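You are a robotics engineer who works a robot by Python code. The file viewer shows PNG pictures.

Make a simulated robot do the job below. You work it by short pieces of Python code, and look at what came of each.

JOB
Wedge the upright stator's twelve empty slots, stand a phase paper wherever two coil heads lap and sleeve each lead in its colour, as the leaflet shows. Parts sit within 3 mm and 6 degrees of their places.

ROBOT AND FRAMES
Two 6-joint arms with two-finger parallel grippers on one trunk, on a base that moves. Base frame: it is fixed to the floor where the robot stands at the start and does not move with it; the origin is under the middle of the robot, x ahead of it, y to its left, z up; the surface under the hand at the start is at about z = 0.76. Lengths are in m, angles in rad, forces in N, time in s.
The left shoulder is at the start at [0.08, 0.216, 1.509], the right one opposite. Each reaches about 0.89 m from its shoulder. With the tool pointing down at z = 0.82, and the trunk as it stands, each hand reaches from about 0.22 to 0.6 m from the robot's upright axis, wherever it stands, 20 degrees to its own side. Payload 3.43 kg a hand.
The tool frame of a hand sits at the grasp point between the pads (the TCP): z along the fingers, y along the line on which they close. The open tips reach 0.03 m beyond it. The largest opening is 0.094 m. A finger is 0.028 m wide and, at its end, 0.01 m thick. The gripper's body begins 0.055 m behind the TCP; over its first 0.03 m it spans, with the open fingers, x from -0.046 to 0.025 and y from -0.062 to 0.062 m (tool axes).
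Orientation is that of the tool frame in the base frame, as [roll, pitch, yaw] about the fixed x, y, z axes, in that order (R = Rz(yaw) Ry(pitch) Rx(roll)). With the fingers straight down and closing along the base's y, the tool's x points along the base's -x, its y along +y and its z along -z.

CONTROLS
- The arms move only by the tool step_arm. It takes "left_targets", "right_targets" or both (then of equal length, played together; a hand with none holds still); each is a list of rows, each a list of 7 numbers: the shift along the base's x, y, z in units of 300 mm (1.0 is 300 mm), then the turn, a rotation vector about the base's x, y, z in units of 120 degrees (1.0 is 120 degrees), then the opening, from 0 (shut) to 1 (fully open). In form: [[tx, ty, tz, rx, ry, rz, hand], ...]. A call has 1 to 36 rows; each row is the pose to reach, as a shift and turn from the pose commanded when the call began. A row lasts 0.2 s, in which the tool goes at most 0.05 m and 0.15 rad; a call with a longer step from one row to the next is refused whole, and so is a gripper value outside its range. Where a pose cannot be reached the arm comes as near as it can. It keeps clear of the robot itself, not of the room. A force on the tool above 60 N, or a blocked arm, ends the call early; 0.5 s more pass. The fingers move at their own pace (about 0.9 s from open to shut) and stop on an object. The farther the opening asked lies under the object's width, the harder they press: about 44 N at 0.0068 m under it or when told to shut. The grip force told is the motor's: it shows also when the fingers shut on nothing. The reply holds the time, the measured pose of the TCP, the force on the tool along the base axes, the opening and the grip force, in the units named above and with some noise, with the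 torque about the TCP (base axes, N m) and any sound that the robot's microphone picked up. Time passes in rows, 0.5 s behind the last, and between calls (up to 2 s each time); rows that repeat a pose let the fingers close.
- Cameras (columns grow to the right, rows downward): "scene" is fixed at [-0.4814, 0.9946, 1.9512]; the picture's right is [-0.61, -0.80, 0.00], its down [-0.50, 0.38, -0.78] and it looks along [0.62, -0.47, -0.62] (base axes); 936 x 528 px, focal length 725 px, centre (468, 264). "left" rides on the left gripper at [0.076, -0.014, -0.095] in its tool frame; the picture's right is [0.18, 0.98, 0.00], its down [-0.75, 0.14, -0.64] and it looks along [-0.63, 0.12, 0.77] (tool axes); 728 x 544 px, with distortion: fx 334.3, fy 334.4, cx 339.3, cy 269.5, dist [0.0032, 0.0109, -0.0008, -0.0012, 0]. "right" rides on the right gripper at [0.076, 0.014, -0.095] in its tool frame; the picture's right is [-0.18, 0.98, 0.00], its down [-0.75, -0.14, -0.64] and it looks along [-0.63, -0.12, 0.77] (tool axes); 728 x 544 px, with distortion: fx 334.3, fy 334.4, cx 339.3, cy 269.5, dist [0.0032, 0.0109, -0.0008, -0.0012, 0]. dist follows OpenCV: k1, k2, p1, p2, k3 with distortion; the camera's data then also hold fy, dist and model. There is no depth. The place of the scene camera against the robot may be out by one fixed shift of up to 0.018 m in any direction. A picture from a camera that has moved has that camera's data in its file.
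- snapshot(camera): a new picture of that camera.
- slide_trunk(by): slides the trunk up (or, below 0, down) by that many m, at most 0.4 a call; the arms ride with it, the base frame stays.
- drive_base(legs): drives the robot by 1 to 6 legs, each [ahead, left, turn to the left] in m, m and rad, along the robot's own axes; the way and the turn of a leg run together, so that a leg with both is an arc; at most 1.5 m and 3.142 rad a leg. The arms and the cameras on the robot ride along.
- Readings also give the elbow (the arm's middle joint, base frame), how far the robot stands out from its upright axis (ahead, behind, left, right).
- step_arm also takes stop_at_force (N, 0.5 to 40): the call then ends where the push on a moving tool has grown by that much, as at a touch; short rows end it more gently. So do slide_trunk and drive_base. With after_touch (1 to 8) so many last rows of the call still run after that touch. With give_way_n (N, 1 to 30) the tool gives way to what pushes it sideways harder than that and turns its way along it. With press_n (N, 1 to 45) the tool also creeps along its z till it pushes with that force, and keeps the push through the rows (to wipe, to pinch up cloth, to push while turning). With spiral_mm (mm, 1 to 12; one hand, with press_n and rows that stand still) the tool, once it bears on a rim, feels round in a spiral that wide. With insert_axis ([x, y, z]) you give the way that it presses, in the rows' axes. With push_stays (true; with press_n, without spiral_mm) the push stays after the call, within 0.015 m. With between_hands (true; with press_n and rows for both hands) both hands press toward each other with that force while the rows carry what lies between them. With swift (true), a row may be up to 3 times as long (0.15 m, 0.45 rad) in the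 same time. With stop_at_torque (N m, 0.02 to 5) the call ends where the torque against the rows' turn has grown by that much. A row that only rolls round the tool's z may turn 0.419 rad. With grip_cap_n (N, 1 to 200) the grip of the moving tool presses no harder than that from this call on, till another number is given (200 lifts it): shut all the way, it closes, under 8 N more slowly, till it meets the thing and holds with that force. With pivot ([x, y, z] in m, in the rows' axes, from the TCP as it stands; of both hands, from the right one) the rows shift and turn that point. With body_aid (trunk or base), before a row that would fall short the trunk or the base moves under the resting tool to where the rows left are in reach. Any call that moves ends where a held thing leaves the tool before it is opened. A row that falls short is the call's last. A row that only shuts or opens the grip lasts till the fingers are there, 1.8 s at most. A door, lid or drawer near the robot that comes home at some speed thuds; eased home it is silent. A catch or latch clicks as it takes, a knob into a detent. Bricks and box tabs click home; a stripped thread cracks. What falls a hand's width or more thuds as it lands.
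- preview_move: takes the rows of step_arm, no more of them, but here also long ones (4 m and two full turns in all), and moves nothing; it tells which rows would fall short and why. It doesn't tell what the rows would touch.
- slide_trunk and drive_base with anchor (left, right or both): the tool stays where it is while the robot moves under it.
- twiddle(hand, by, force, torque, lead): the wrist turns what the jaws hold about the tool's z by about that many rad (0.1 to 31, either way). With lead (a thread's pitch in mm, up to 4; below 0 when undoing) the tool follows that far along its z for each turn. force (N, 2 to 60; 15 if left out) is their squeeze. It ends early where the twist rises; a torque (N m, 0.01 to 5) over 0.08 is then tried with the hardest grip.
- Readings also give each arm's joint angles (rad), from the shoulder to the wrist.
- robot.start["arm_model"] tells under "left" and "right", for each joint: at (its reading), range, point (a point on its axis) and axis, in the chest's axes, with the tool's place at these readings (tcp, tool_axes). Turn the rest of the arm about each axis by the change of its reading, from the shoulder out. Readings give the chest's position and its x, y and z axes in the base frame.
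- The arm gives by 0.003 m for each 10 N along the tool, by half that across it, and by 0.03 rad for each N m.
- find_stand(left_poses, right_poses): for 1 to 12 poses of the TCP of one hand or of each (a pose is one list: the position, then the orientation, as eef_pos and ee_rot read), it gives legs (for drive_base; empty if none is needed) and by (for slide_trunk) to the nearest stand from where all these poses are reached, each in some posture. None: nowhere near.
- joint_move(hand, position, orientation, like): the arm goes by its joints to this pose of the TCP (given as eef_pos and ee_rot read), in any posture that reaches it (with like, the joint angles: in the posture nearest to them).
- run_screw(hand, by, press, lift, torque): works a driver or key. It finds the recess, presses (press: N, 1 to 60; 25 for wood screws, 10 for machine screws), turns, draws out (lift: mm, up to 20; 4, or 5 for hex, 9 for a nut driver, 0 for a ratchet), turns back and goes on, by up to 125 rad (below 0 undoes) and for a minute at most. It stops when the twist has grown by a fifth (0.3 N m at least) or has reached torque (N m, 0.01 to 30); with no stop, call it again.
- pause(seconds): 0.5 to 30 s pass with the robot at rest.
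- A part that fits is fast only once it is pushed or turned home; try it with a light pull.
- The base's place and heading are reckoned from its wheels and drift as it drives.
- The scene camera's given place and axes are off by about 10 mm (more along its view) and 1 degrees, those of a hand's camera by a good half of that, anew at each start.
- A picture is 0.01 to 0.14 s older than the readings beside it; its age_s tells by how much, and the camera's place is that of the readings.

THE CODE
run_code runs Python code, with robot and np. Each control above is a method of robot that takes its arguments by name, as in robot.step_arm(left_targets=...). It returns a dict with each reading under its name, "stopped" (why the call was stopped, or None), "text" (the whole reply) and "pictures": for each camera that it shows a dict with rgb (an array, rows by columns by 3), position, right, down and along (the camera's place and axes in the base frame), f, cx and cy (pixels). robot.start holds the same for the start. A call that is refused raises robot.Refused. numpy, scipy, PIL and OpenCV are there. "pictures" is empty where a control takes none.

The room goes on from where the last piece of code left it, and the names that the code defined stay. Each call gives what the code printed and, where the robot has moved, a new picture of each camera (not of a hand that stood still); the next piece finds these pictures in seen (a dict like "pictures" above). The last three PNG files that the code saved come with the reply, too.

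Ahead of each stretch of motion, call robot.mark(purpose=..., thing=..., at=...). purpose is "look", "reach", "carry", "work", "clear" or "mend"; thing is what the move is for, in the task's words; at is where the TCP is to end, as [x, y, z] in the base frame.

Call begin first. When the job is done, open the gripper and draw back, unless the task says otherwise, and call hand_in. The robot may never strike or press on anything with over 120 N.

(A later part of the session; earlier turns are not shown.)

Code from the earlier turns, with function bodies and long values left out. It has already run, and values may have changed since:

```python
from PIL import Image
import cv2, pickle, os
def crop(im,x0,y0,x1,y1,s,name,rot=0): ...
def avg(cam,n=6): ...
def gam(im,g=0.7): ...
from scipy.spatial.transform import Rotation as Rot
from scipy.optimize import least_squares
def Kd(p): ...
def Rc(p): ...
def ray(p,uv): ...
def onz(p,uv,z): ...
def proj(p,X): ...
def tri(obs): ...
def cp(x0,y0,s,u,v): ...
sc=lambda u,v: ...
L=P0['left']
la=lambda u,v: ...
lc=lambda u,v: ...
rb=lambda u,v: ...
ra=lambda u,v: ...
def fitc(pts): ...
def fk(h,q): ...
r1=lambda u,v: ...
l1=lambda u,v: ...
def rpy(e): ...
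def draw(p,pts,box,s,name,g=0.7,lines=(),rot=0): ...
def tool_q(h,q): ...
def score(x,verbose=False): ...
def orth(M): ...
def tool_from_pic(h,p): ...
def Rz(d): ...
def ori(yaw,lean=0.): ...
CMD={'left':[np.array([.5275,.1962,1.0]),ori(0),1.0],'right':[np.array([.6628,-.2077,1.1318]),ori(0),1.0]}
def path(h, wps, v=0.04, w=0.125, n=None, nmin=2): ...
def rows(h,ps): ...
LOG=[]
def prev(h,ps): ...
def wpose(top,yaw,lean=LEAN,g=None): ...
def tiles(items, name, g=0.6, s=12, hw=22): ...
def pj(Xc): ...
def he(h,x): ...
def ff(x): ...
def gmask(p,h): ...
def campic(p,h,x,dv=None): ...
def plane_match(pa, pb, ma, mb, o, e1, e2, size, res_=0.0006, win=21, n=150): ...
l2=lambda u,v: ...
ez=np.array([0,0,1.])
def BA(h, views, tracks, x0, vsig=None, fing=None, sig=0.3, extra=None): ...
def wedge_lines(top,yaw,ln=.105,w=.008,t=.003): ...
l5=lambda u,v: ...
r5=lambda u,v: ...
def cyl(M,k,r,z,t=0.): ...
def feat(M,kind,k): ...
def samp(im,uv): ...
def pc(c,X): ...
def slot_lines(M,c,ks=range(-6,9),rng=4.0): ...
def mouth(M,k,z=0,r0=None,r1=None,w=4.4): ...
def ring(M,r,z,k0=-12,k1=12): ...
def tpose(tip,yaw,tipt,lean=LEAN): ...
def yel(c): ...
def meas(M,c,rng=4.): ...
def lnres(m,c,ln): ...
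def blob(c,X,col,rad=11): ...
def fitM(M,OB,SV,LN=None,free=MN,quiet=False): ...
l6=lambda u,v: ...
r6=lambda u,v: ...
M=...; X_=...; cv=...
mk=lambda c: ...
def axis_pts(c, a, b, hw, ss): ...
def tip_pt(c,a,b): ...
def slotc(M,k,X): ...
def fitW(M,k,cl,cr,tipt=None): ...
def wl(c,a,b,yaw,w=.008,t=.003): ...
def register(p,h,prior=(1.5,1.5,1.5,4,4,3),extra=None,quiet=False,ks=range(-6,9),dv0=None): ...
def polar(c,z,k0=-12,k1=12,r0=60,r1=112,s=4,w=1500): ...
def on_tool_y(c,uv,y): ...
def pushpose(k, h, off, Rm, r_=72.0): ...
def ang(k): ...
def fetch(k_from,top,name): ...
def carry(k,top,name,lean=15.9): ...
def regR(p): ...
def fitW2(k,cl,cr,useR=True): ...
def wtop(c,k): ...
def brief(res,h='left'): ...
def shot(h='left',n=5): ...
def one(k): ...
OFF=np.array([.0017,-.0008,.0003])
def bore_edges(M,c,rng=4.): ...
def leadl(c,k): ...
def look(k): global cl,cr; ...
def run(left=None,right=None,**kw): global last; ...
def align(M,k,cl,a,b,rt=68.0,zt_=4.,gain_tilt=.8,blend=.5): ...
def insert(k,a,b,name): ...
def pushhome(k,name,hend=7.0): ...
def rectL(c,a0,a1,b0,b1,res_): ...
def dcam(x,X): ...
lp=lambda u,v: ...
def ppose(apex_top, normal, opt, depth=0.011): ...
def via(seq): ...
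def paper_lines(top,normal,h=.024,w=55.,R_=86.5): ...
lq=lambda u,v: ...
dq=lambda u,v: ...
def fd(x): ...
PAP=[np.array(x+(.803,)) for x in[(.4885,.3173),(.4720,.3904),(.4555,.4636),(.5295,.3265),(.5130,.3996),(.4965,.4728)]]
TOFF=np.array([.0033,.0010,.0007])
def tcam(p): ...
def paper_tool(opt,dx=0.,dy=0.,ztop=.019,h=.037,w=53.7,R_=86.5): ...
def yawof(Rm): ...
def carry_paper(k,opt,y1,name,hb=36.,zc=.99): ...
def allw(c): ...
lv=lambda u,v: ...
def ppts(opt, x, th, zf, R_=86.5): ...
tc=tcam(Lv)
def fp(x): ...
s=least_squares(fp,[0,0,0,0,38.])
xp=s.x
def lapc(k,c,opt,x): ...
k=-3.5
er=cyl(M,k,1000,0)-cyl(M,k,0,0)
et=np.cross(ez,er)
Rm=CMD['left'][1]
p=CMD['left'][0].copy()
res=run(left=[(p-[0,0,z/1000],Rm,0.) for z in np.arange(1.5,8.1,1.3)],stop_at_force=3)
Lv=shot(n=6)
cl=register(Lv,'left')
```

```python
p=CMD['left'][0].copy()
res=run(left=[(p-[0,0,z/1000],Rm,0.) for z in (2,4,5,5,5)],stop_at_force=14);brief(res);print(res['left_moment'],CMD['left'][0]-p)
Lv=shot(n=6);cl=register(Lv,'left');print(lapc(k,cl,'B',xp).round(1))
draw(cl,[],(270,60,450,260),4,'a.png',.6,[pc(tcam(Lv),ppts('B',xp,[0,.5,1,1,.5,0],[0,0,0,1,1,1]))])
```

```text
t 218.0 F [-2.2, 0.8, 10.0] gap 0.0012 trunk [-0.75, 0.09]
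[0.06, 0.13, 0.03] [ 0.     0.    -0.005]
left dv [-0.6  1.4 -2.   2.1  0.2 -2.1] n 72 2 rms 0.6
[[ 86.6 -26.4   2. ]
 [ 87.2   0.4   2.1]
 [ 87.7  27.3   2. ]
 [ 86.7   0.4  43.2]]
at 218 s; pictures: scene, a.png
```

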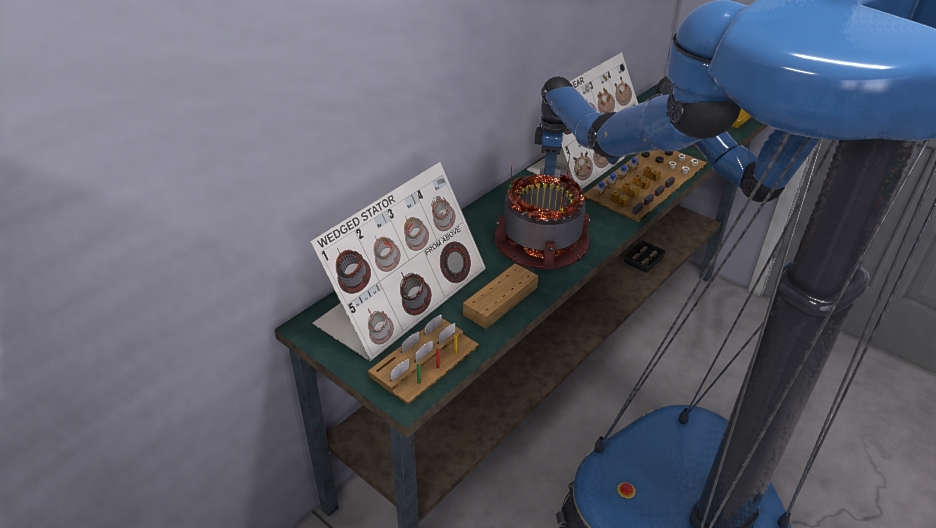

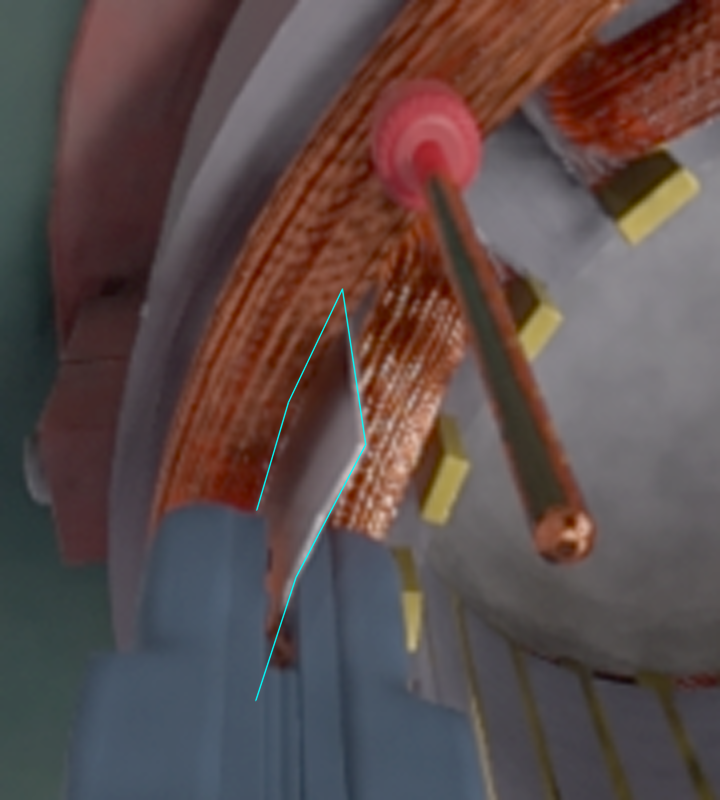

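```python
def wedge_edges(M,c,rng=3.):
    Y=yel(c);out=[];ss=np.arange(-rng-1.5,rng+1.51,.15)
    for k in range(24):
        cor=[(-1.5,-3.9),(-1.5,3.9),(1.5,3.9),(1.5,-3.9)];dR=M['Rw']-M['Rb']
        top=pc(c,np.array([cyl(M,k,M['Rw']+a,M['hw'],b) for a,b in cor]));bot=pc(c,np.array([cyl(M,k,M['Rw']+a,0,b) for a,b in cor]))
        if ((cyl(M,k,68,11)-c['position'])@c['along'])<.03 or top.min()<6 or top[:,0].max()>721 or top[:,1].max()>320: continue
        al=np.vstack([top,bot]);cen=top.mean(0)
        for i in range(4):
            j=(i+1)%4;d=top[j]-top[i];Ln=np.linalg.norm(d)
            if Ln<7: continue
            n=np.array([-d[1],d[0]])/Ln;m=(top[i]+top[j])/2
            if n@(m-cen)<0: n=-n
            if ((al-m)@n).max()>.3: continue
            pr=samp(Y,(m+np.linspace(-.22,.22,5)[:,None]*d)[:,None]+ss[None,:,None]*n).mean(0)
            i0=pr[:len(ss)//2].argmax();mx=pr[i0]
            if mx<.35 or pr[-4:].mean()>.35*mx: continue
            th=.55*mx;i1=i0+np.argmax(pr[i0:]<th);s_=ss[i1]-.15*(th-pr[i1])/(pr[i1-1]-pr[i1])
            a=(np.array(cor[i])+cor[j])/2;out.append((k,dR+a[0],M['hw'],a[1],m+n*s_,n,.5))
    return out
def register(p,h,prior=(1.5,1.5,1.5,4,4,3),extra=None,quiet=False,dv0=None):
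    dv=np.zeros(6) if dv0 is None else dv0.copy()
    for it,rng in enumerate((4.,3.,2.5)):
        c=campic(p,h,X_[h],dv);ln=list(meas(M,c,rng));ln[6]=np.where((ln[1]==0)&(ln[2]<-1),2.5,np.where(ln[1]==0,.3,ln[6]))
        we=wedge_edges(M,c,rng);n0=len(ln[0])
        if we: ln=[np.concatenate([x,np.array(y)]) for x,y in zip(ln,zip(*we))]
        def f(d):
            c=campic(p,h,X_[h],d);o=[lnres(M,c,ln),d/prior]
            if extra: o+=[(pc(c,feat(M,a,k))-u)/.5 for a,k,u in extra]
            return np.concatenate(o)
        s=least_squares(f,dv,loss='soft_l1');dv=s.x
    if not quiet: print(h,'dv',dv.round(1),'n',n0,len(we),'rms',np.sqrt(np.mean(s.fun[:n0]**2)).round(2),np.sqrt(np.mean(s.fun[n0:len(ln[0])]**2)).round(2) if we else '')
    c=campic(p,h,X_[h],dv);c['dv']=dv;return c
for p_ in LOG[-3:]:
    c=register(p_,'left');print(lapc(k,c,'B',xp)[3].round(1))
cbefore=c;Rb4=avg('right',6)
p=CMD['left'][0].copy()
robot.mark(purpose='clear',thing='first phase paper',at=list(map(float,p+[0,0,.006])))
res=run(left=[(p+[0,0,.005],Rm,0.),(p+[0,0,.006],Rm,.1),(p+[0,0,.006],Rm,.1)]);brief(res)
Lv=shot(n=6);cl=register(Lv,'left');t,Rt=cbefore['tool']
pl=t+ppts('B',xp,np.r_[1,np.linspace(1,-1,15),-1],np.r_[.4,np.zeros(15),.4])@Rt.T
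draw(cl,[],(300,120,400,300),6,'a.png',.6,[pc(cl,pl)])
Ra=avg('right',6)
Image.fromarray(np.hstack([cv2.resize(gam(x['rgb'])[160:230,410:480],None,fx=9,fy=9,interpolation=cv2.INTER_CUBIC) for x in(Rb4,Ra)])).save('b.png')
```

```text
left dv [ 0.1  1.  -0.2  3.2  3.2  0. ] n 74 31 rms 0.35 1.26
[86.8  0.3 47.5]
left dv [-0.5  1.2  0.5  5.2  0.7 -1. ] n 74 30 rms 0.31 1.25
[86.9  0.5 45.7]
left dv [-0.4  1.4  0.5  4.5  0.5 -1. ] n 74 31 rms 0.36 1.25
[86.8  0.5 45.7]
t 219.0 F [0.0, 0.4, 0.1] gap 0.0101 trunk [-0.75, 0.09]
left dv [ 0.3  0.1 -0.2  5.4  1.1 -0.9] n 74 28 rms 0.33 1.14
at 219 s; pictures: scene, left, a.png, b.png
```

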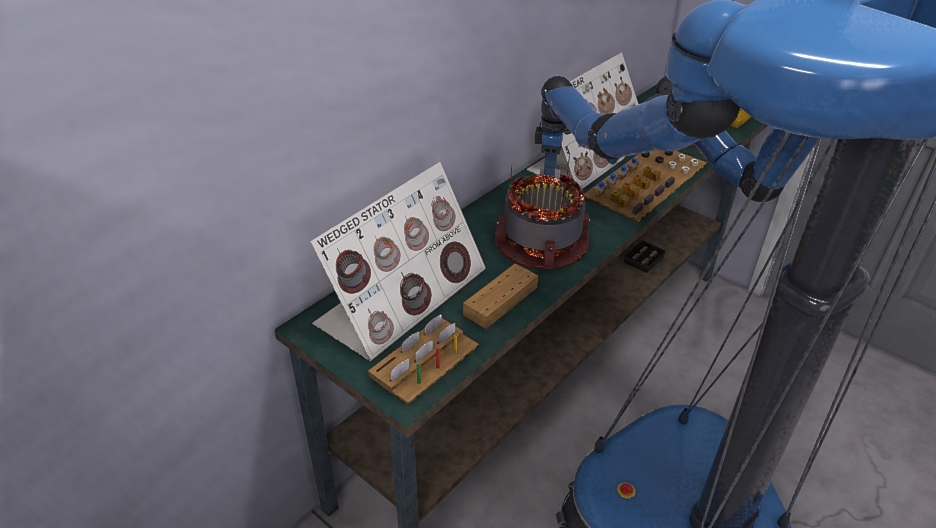

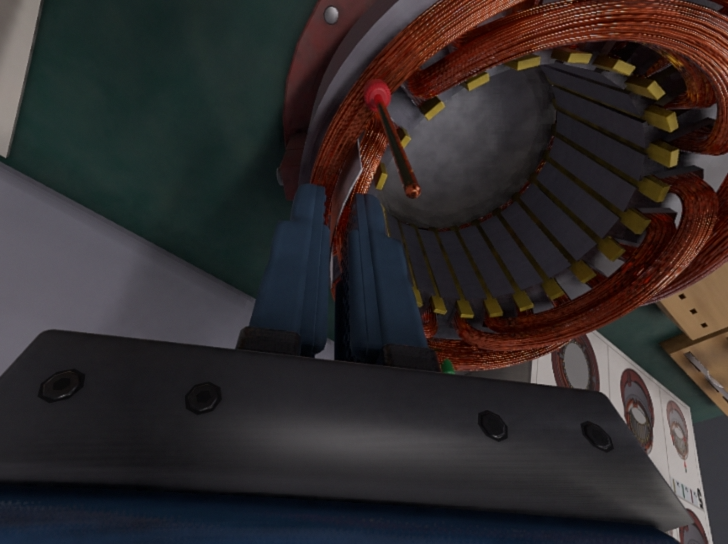

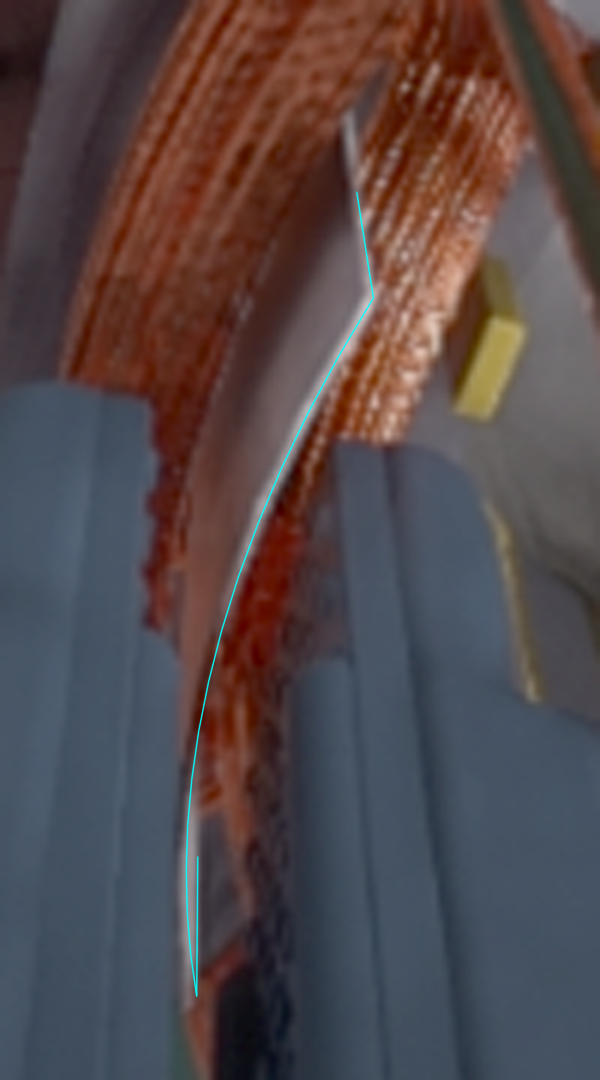

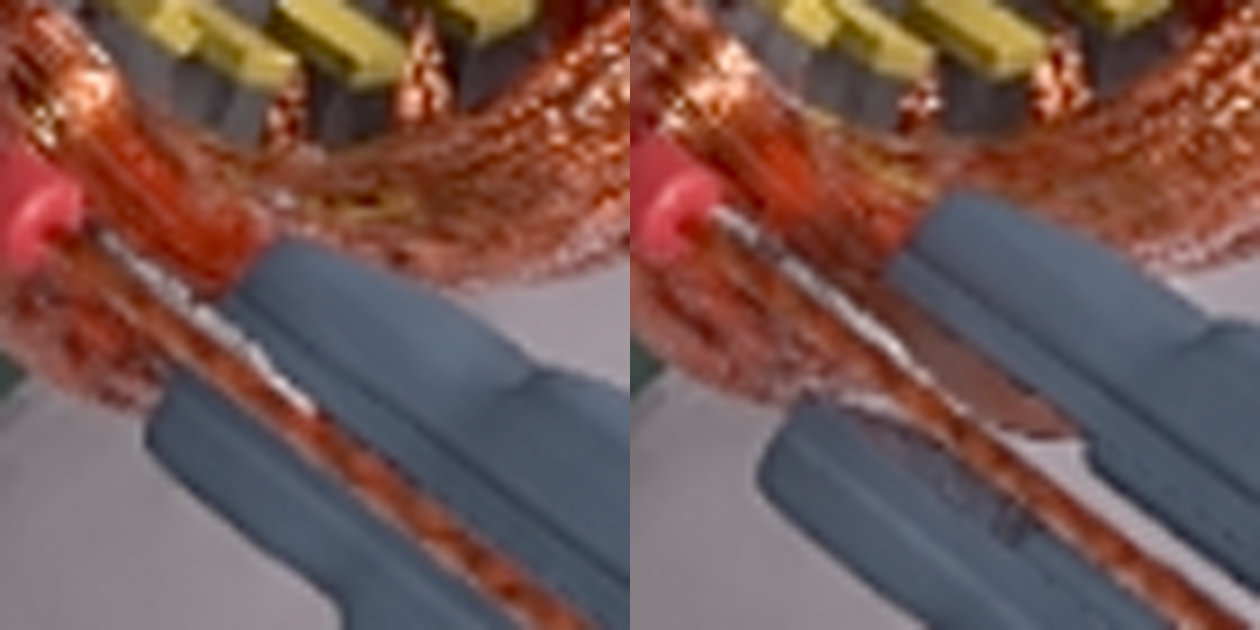

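```python
def fetch_paper(i,opt,name,zc=.99,o_=.17):
    p0,R0,oo=CMD['left'];y0=yawof(R0);y1=12.7+(90 if opt=='B' else -90);ym=lambda f:ori(y0+(y1-y0)*f)
    g=ppose(PAP[i]-TOFF,12.7,opt);ctr=cyl(M,0,0,0);d=ctr-p0;d[2]=0
    up=p0+[0,0,.02];inner=p0+d*.4;inner[2]=zc;gate=np.array([.64,-.02,zc]);mid=np.array([.605,.14,zc-.025]);e_=mid-g[0];e_[2]=0
    wp=[(up,R0,oo)]+([(inner,ym(.04),o_)] if np.linalg.norm(p0[:2]-gate[:2])>.08 else [])+[(gate,ym(.25),o_),(mid,ym(.55),o_),(g[0]+e_*.12+[0,0,.07],ym(.98),o_),(g[0]+[0,0,.028],g[1],o_),(*g,o_)]
    ps=path('left',wp,v=.04)+[(*g,o_),(*g,0.)];assert len(ps)<=36
    tx=robot.preview_move(left_targets=rows('left',ps))['text'];assert tx.startswith('every'),tx
    robot.mark(purpose='reach',thing=name,at=list(map(float,g[0])))
    res=run(left=ps);brief(res);assert not res['stopped'] and .0006<res['left_finger_gap']<.002
    return shot()
XP={'B':np.array([.3,.2,8,8,41.]),'A':np.array([0,.7,0,0,41.])}
def seat_paper(k,opt,name,x=None):
    global cl
    x=XP[opt] if x is None else x
    p0,Rm,_=CMD['left'];q=lapc(k,cl,opt,x);er=cyl(M,k,1000,0)-cyl(M,k,0,0);et=np.cross(ez,er)
    bl=.35*(p0+OFF-cl['tool'][0]);bl[2]=0
    p=p0+er*(86.8-q[:3,0].mean())/1000-et*q[1,1]/1000-bl;dep=q[3,2]-45.7
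    print('hover',q[[0,2,3]].round(1).tolist(),'shift',((p-p0)*1000).round(1))
    assert np.linalg.norm(p-p0)<.005
    robot.mark(purpose='work',thing=name+' into the lap',at=list(map(float,p-[0,0,dep/1000])))
    res=run(left=[(p-[0,0,z/1000],Rm,0.) for z in[0,2]+list(np.linspace(6,dep-2,5))+[dep,dep+1.5,dep+2.5]],stop_at_force=5);print(res['left_force'],res['stopped'] and res['stopped'][:18])
    c=register(shot(n=5),'left',quiet=True);q=lapc(k,c,opt,x);print('seated',q[[0,2,3]].round(1).tolist())
    assert q[3,2]<47.3
    p=CMD['left'][0]+[0,0,max(0,res['left_force'][2])*.0004]
    robot.mark(purpose='clear',thing=name,at=list(map(float,p)))
    res=run(left=[(p,Rm,.1)]);brief(res)
    cl=register(shot(n=5),'left',quiet=True);return cl
def seatline(c,k,z=45.7): return pc(c,cyl(M,k+1.205*np.r_[1,np.linspace(1,-1,15),-1],86.8,np.r_[33,np.ones(15)*z,33]))
def small(c,lines,box=(305,115,395,300),s=4):
    x0,y0,x1,y1=box;im=cv2.resize(gam(c['rgb'],.6)[y0:y1,x0:x1],None,fx=s,fy=s,interpolation=cv2.INTER_CUBIC)
    for ln in lines: cv2.polylines(im,[(((ln-[x0,y0]+.5)*s-.5)*16).round().astype(np.int32)],False,(0,255,255),1,cv2.LINE_AA,4)
    return im
def inhand(opt,x=None): return pc(tcam(L),ppts(opt,XP[opt] if x is None else x,np.r_[np.linspace(.2,1,6),np.linspace(1,.2,6)],np.r_[np.zeros(6),np.ones(6)]))
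Lh=fetch_paper(2,'B','second phase paper')
carry_paper(-7.5,'B',ang(-7.5)+90,'second phase paper',hb=40)
cl=register(shot(n=6),'left');ch=cl
Image.fromarray(np.hstack([small(Lh,[inhand('B')]),small(ch,[inhand('B')])])).save('a.png')
print(lapc(-7.5,cl,'B',XP['B']).round(1))
```

```text
t 224.3 F [0.6, 0.2, -0.2] gap 0.001 trunk [-0.75, 0.09]
t 229.4 F [-0.7, 0.7, -0.2] gap 0.001 trunk [-0.75, 0.09]
left dv [1.8 0.2 0.9 0.3 0.8 0.1] n 73 28 rms 0.47 0.71
[[ 83.3 -26.1  36.2]
 [ 83.6   0.8  36.2]
 [ 84.2  27.6  36.2]
 [ 83.3   0.7  77.2]]
at 229 s; pictures: scene, left, a.png
```

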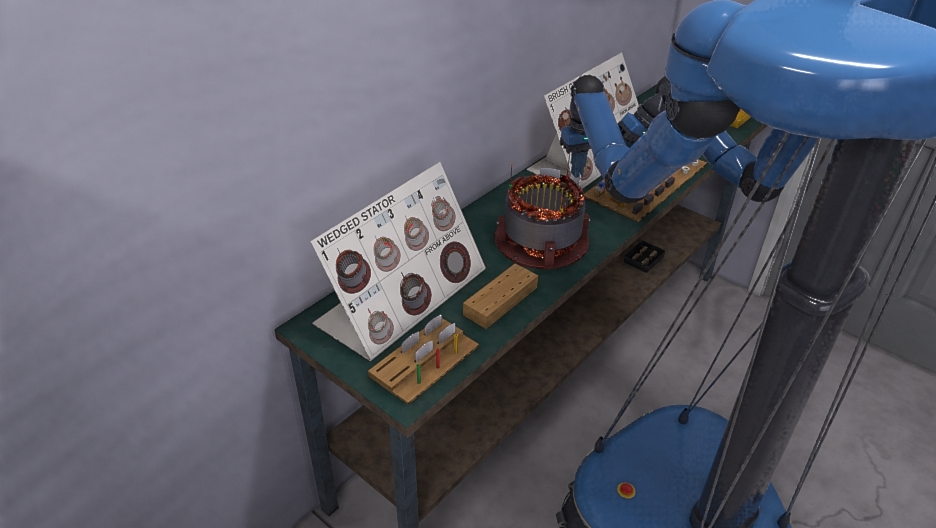

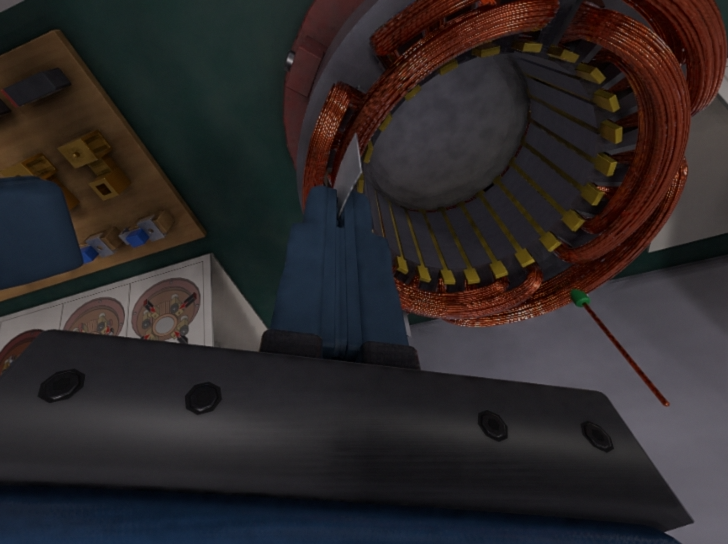

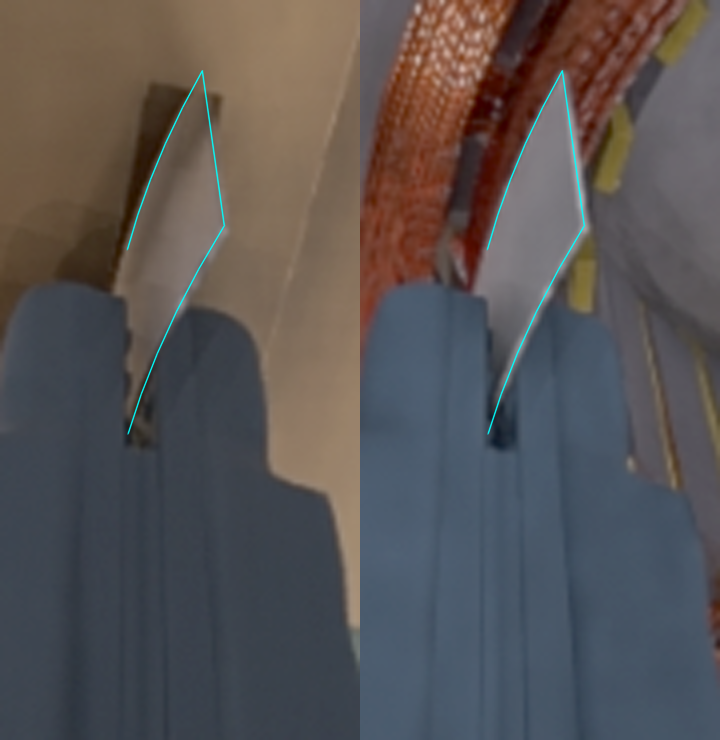

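```python
c2=seat_paper(-7.5,'B','second phase paper')
Lh=fetch_paper(4,'A','third phase paper')
carry_paper(.5,'A',ang(.5)-90,'third phase paper',hb=40)
cl=register(shot(n=6),'left');ch=cl
Image.fromarray(np.hstack([small(c2,[seatline(c2,-7.5)]),small(Lh,[inhand('A')]),small(ch,[inhand('A')])])).save('a.png')
print(lapc(.5,cl,'A',XP['A']).round(1))
```

```text
hover [[83.3, -26.1, 36.2], [84.2, 27.6, 36.2], [83.3, 0.7, 77.2]] shift [-1.1 -2.   0. ]
[0.9, 0.7, 0.5] stopped in row 10 
seated [[87.0, -27.1, 4.3], [87.2, 26.6, 4.4], [86.8, -0.3, 45.4]]
t 233.2 F [0.3, 0.3, 0.0] gap 0.0102 trunk [-0.75, 0.09]
t 238.1 F [1.0, 0.2, 1.4] gap 0.001 trunk [-0.75, 0.09]
t 242.5 F [0.4, 0.4, 0.0] gap 0.001 trunk [-0.75, 0.09]
left dv [ 1.3 -0.1  1.2  2.8 -3.4  1.8] n 83 17 rms 0.52 1.2
[[ 85.8  26.6  37. ]
 [ 85.9  -0.3  36.9]
 [ 86.1 -27.1  36.7]
 [ 85.8  -0.5  77.9]]
at 242 s; pictures: scene, left, a.png
```

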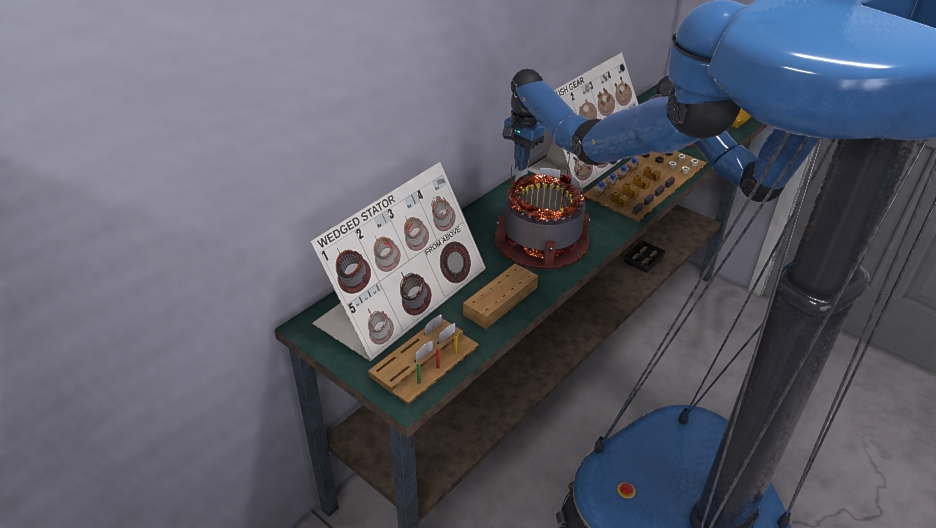

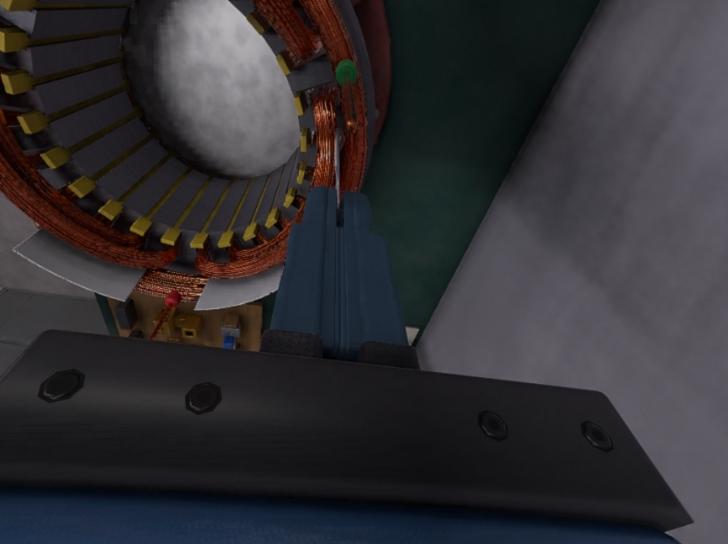

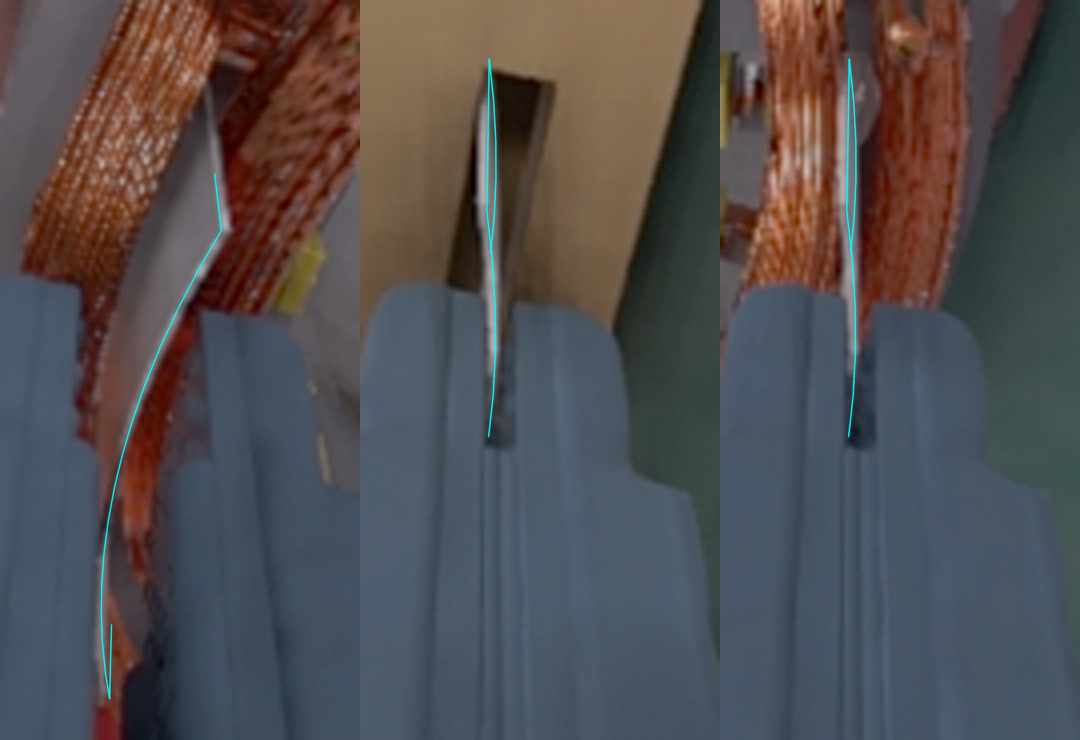

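```python
cr=register(avg('right',6),'right',prior=(1.5,1.5,1.5,3,3,3))
XP['A']=np.array([.8,.3,-5,0,40.5])
def paper_world(c,opt,x):
    t,Rt=c['tool'];return t+ppts(opt,x,np.r_[np.linspace(1,-1,15),np.linspace(-1,1,15),1],np.r_[np.zeros(15),np.ones(15),0])@Rt.T
draw(cr,[],(430,110,600,260),6,'a.png',.7,[pc(cr,paper_world(cl,'A',XP['A'])),seatline(cr,-3.5)])
draw(cl,[],(0,215,290,335),4,'b.png',.6,[seatline(cl,-3.5),seatline(cl,-7.5)])
```

```text
right dv [-0.2 -0.6  1.9  0.6 -1.4  0.1] n 45 7 rms 0.42 0.88
at 242 s; pictures: a.png, b.png
```

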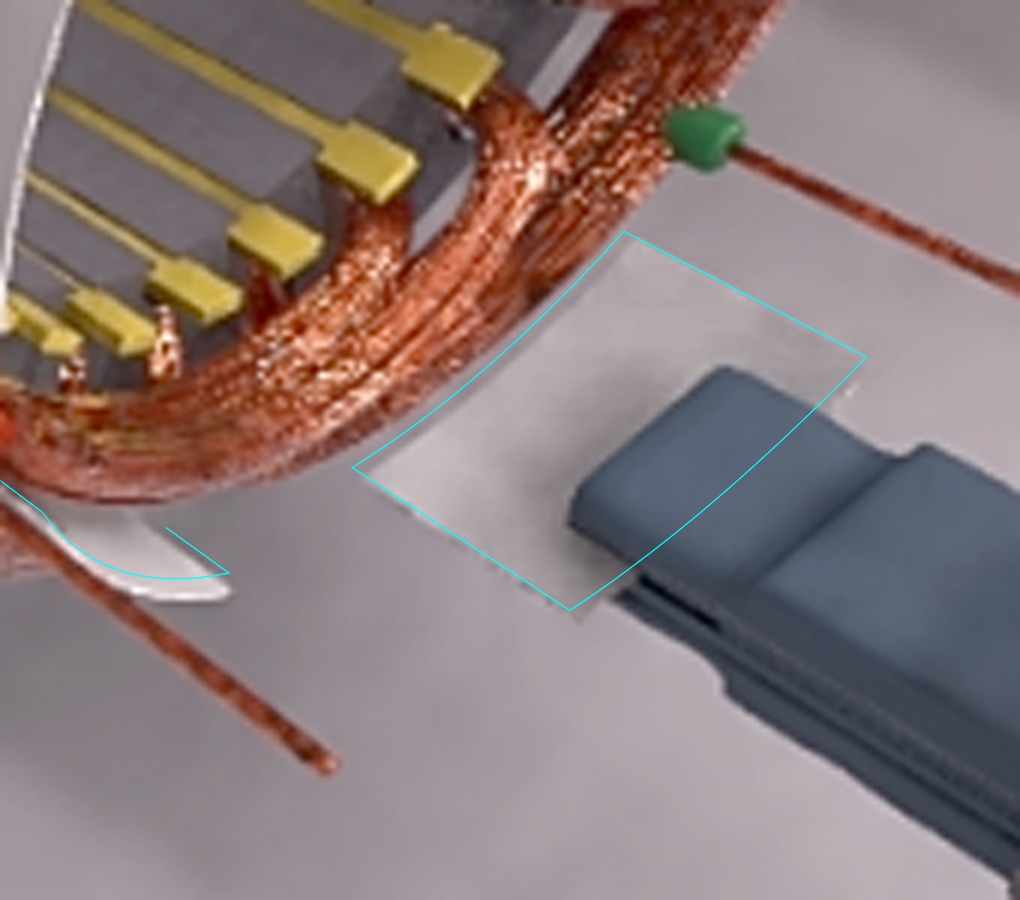

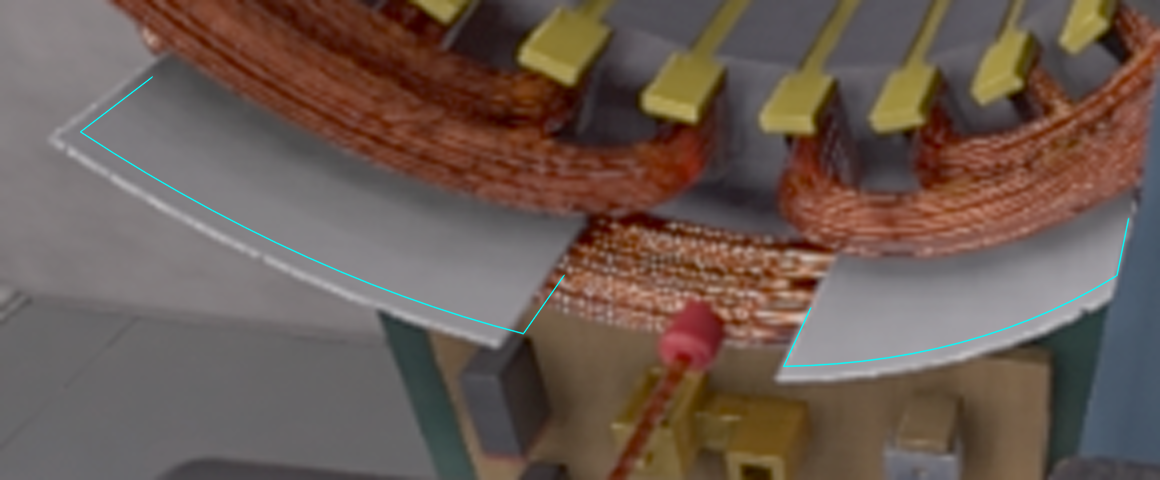

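```python
def pol(X,k):
    q=slotc(M,k,X);return np.round([np.hypot(q[0],q[1]),np.arctan2(q[1],q[0])*86.8,q[2]],1)
lb=lambda u,v:cp(0,215,4,u,v)
X,e_=tri([(cl,lb(1114,299)),(cr,cp(430,110,6,231,594))]);print(pol(X,-3.5),e_)
c1=register(LOG[[i for i,p_ in enumerate(LOG) if p_ is Lv][0]],'left',quiet=True)
X,e_=tri([(cl,lb(779,379)),(c1,cp(300,120,6,371,296))]);print(pol(X,-3.5),e_)
X,e_=tri([(cl,lb(1114,299)),(c1,cp(300,120,6,190,1008))]);print(pol(X,-3.5),e_)
X,e_=tri([(cl,lb(52,138)),(c2,cp(305,115,4,229,231))]);print(pol(X,-7.5),e_)
X,e_=tri([(cl,lb(498,345)),(c2,cp(305,115,4,103,700))]);print(pol(X,-7.5),e_)
```

```text
[88.4 26.  48.4] [array([0.0777, 0.171 ]), array([ 0.0039, -0.1209])]
[ 87.1 -27.5  47.9] [array([-0.2723, -0.1409]), array([-0.4726,  0.227 ])]
[87.8 26.3 48.8] [array([-0.3811, -0.3332]), array([-0.5656,  0.3245])]
[ 86.9 -28.6  48.5] [array([-0.006 , -0.0077]), array([-0.0083,  0.0106])]
[87.2 25.3 48.4] [array([-0.0674, -0.2415]), array([-0.1909,  0.2754])]
at 242 s; pictures: none, as the robot has not moved
```

```python
XP['A'][0]=0.;XP['B'][0]=1.4
seatline.__defaults__=(48.3,)
c3=seat_paper(.5,'A','third phase paper')
Lh=fetch_paper(1,'A','fourth phase paper')
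cr3=register(avg('right',6),'right',prior=(1.5,1.5,1.5,3,3,3))
carry_paper(4.5,'A',ang(4.5)-90,'fourth phase paper',hb=40)
cl=register(shot(n=6),'left');ch=cl;cr=register(avg('right',6),'right',prior=(1.5,1.5,1.5,3,3,3))
Image.fromarray(np.hstack([small(c3,[seatline(c3,.5)]),small(Lh,[inhand('A')]),small(ch,[inhand('A')]),small(cr3,[seatline(cr3,.5)],(470,85,590,270))])).save('a.png')
print(lapc(4.5,cl,'A',XP['A']).round(1))
```

```text
hover [[85.3, 26.5, 37.5], [85.9, -27.2, 37.2], [85.4, -0.5, 77.8]] shift [0.9 0.3 0. ]
[0.3, 0.0, 0.3] stopped in row 10 
seated [[87.6, 27.9, 6.9], [87.4, -25.8, 6.7], [87.4, 0.9, 47.3]]
t 246.0 F [0.1, -0.5, 0.0] gap 0.0103 trunk [-0.75, 0.09]
t 251.0 F [0.7, -0.7, 0.3] gap 0.001 trunk [-0.75, 0.09]
right dv [ 0.3 -1.3  1.9  1.9  0.   0.7] n 45 7 rms 0.49 0.8
t 254.9 F [0.4, 1.1, 0.0] gap 0.001 trunk [-0.75, 0.09]
left dv [0.3 0.2 0.6 5.3 0.5 0.4] n 73 18 rms 0.29 1.06
right dv [ 0.5 -0.9  1.8  1.6 -0.2  0. ] n 45 7 rms 0.36 0.7
[[ 86.8  26.7  37.2]
 [ 86.9  -0.1  37.1]
 [ 87.  -27.   37. ]
 [ 86.9  -0.2  77.6]]
at 255 s; pictures: scene, left, a.png
```

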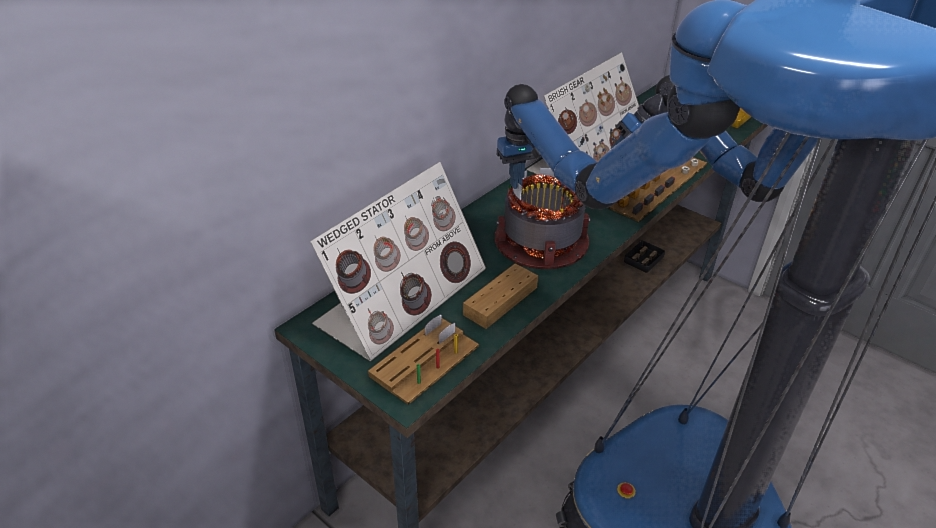

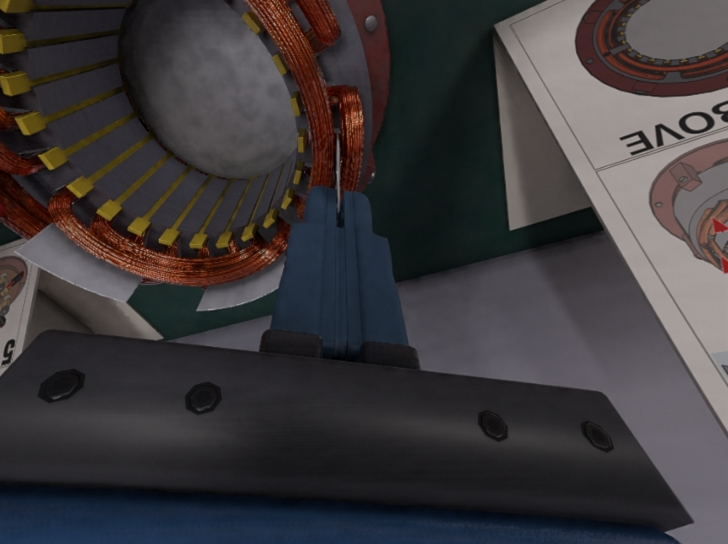

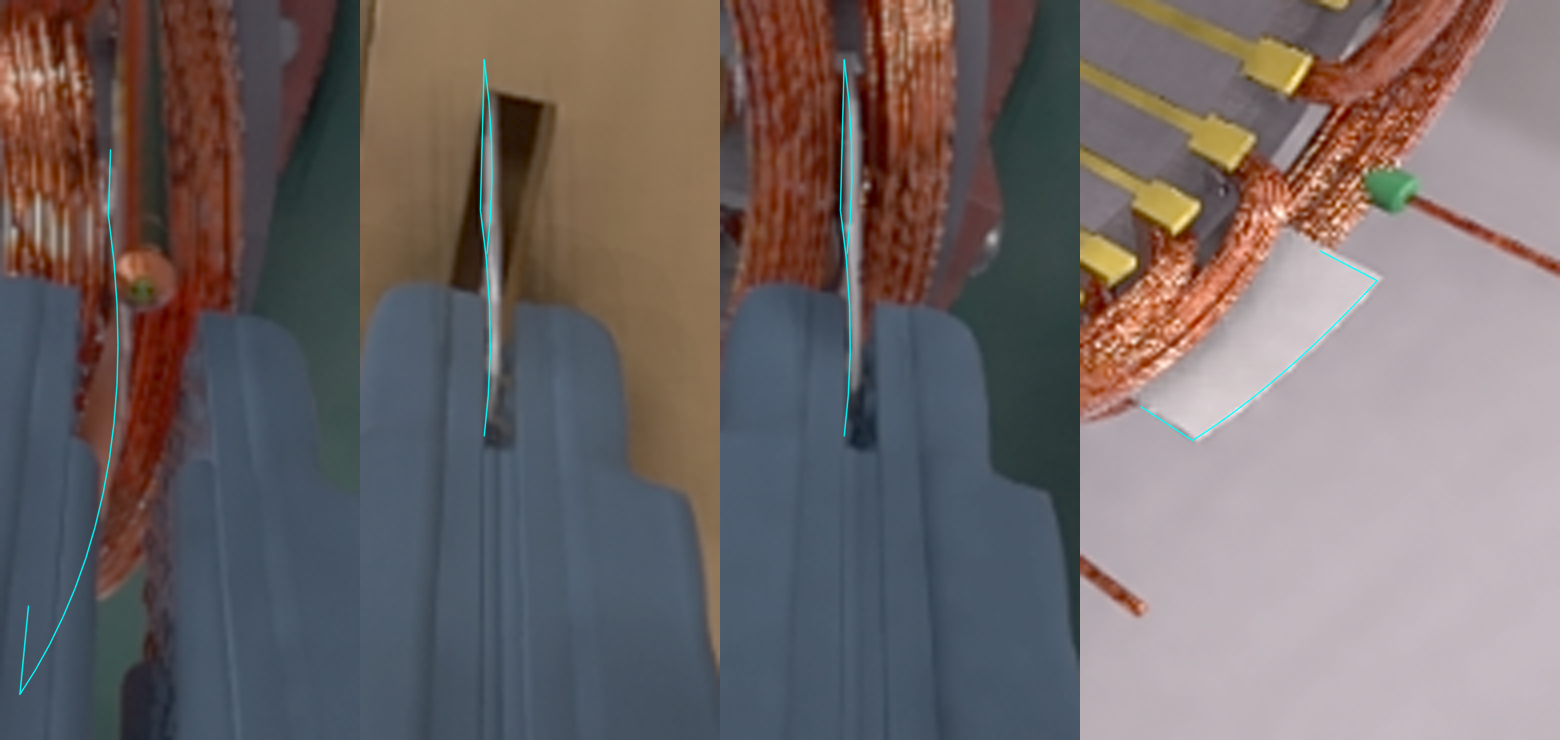

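```python
x4=np.array([-2.,.3,20,0,40.5])
pw=paper_world(cl,'A',x4);pw[:15,2]+=.002;pw[-1,2]+=.002
draw(cr,[],(560,10,728,170),6,'a.png',.7,[pc(cr,pw)])
```

```text
at 255 s; pictures: a.png
```

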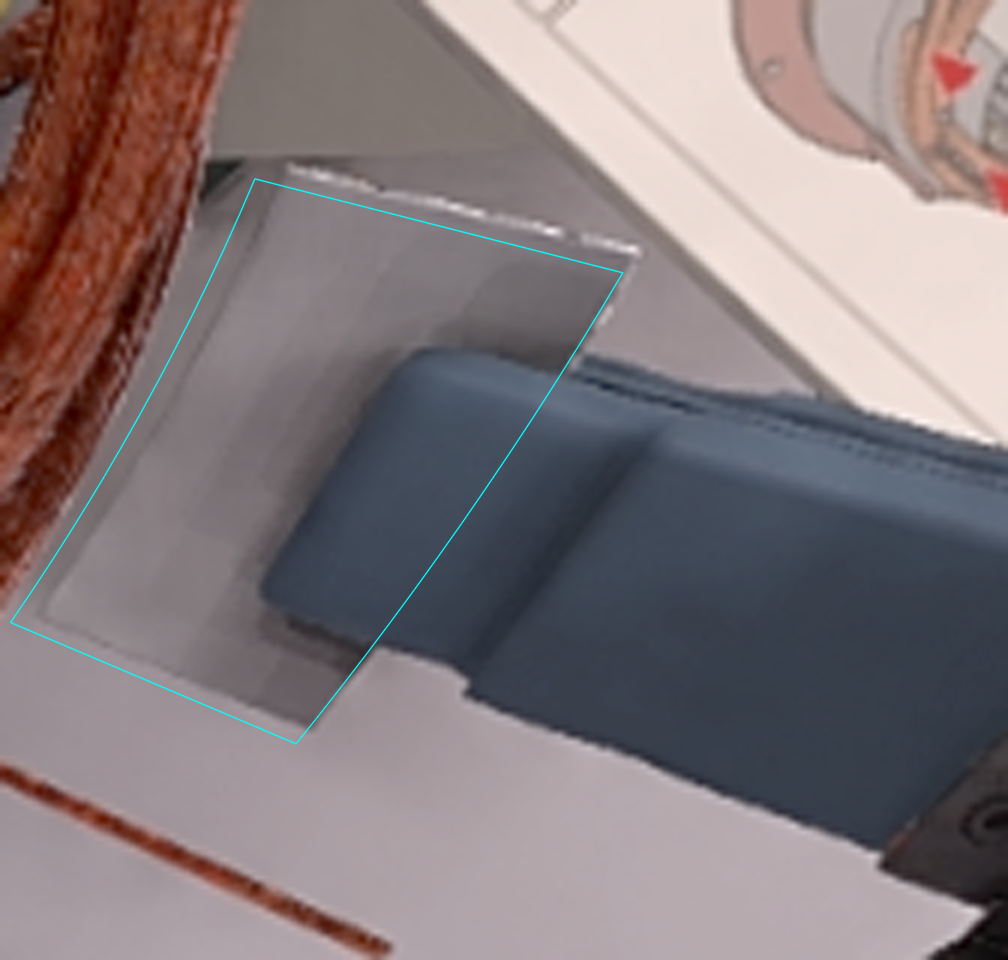

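```python
c4=seat_paper(4.5,'A','fourth phase paper',np.array([-.3,.8,5,0,40.]))
Lh=fetch_paper(3,'A','fifth phase paper')
cr4=register(avg('right',6),'right',prior=(1.5,1.5,1.5,3,3,3))
# lift the paper out of its slot and clear of the tray by raising the trunk
robot.mark(purpose='carry',thing='fifth phase paper',at=list(map(float,CMD['left'][0]+[0,0,.08])))
res=robot.slide_trunk(by=.08,anchor='right');last=res;brief(res)
CMD['left'][0]=CMD['left'][0]+[0,0,.08]
Lu=shot();print(tool_from_pic('left',Lu)[0]-CMD['left'][0],res['left_eef_pos']-CMD['left'][0])
Image.fromarray(np.hstack([small(c4,[seatline(c4,4.5)]),small(Lh,[inhand('A')]),small(Lu,[inhand('A')]),small(cr4,[seatline(cr4,4.5)],(540,0,660,185))])).save('a.png')
```

```text
hover [[87.4, 26.5, 37.7], [87.3, -27.2, 37.5], [87.4, -0.5, 77.6]] shift [-0.4 -0.3  0. ]
[0.6, 0.3, -0.2] stopped in row 10 
seated [[87.2, 26.5, 6.2], [87.0, -27.2, 6.1], [87.1, -0.5, 46.2]]
t 258.4 F [-0.1, -0.1, 0.3] gap 0.0099 trunk [-0.75, 0.09]
t 262.5 F [0.3, -0.1, -0.2] gap 0.0013 trunk [-0.75, 0.09]
right dv [ 0.3 -1.   1.7  1.9  0.  -0. ] n 45 7 rms 0.42 0.75
t 264.3 F [-0.5, 1.5, 0.2] gap 0.0012 trunk [-0.83, 0.01]
[ 0.0008  0.0003 -0.0011] [ 0.0029 -0.0005 -0.0018]
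at 264 s; pictures: scene, left, a.png
```

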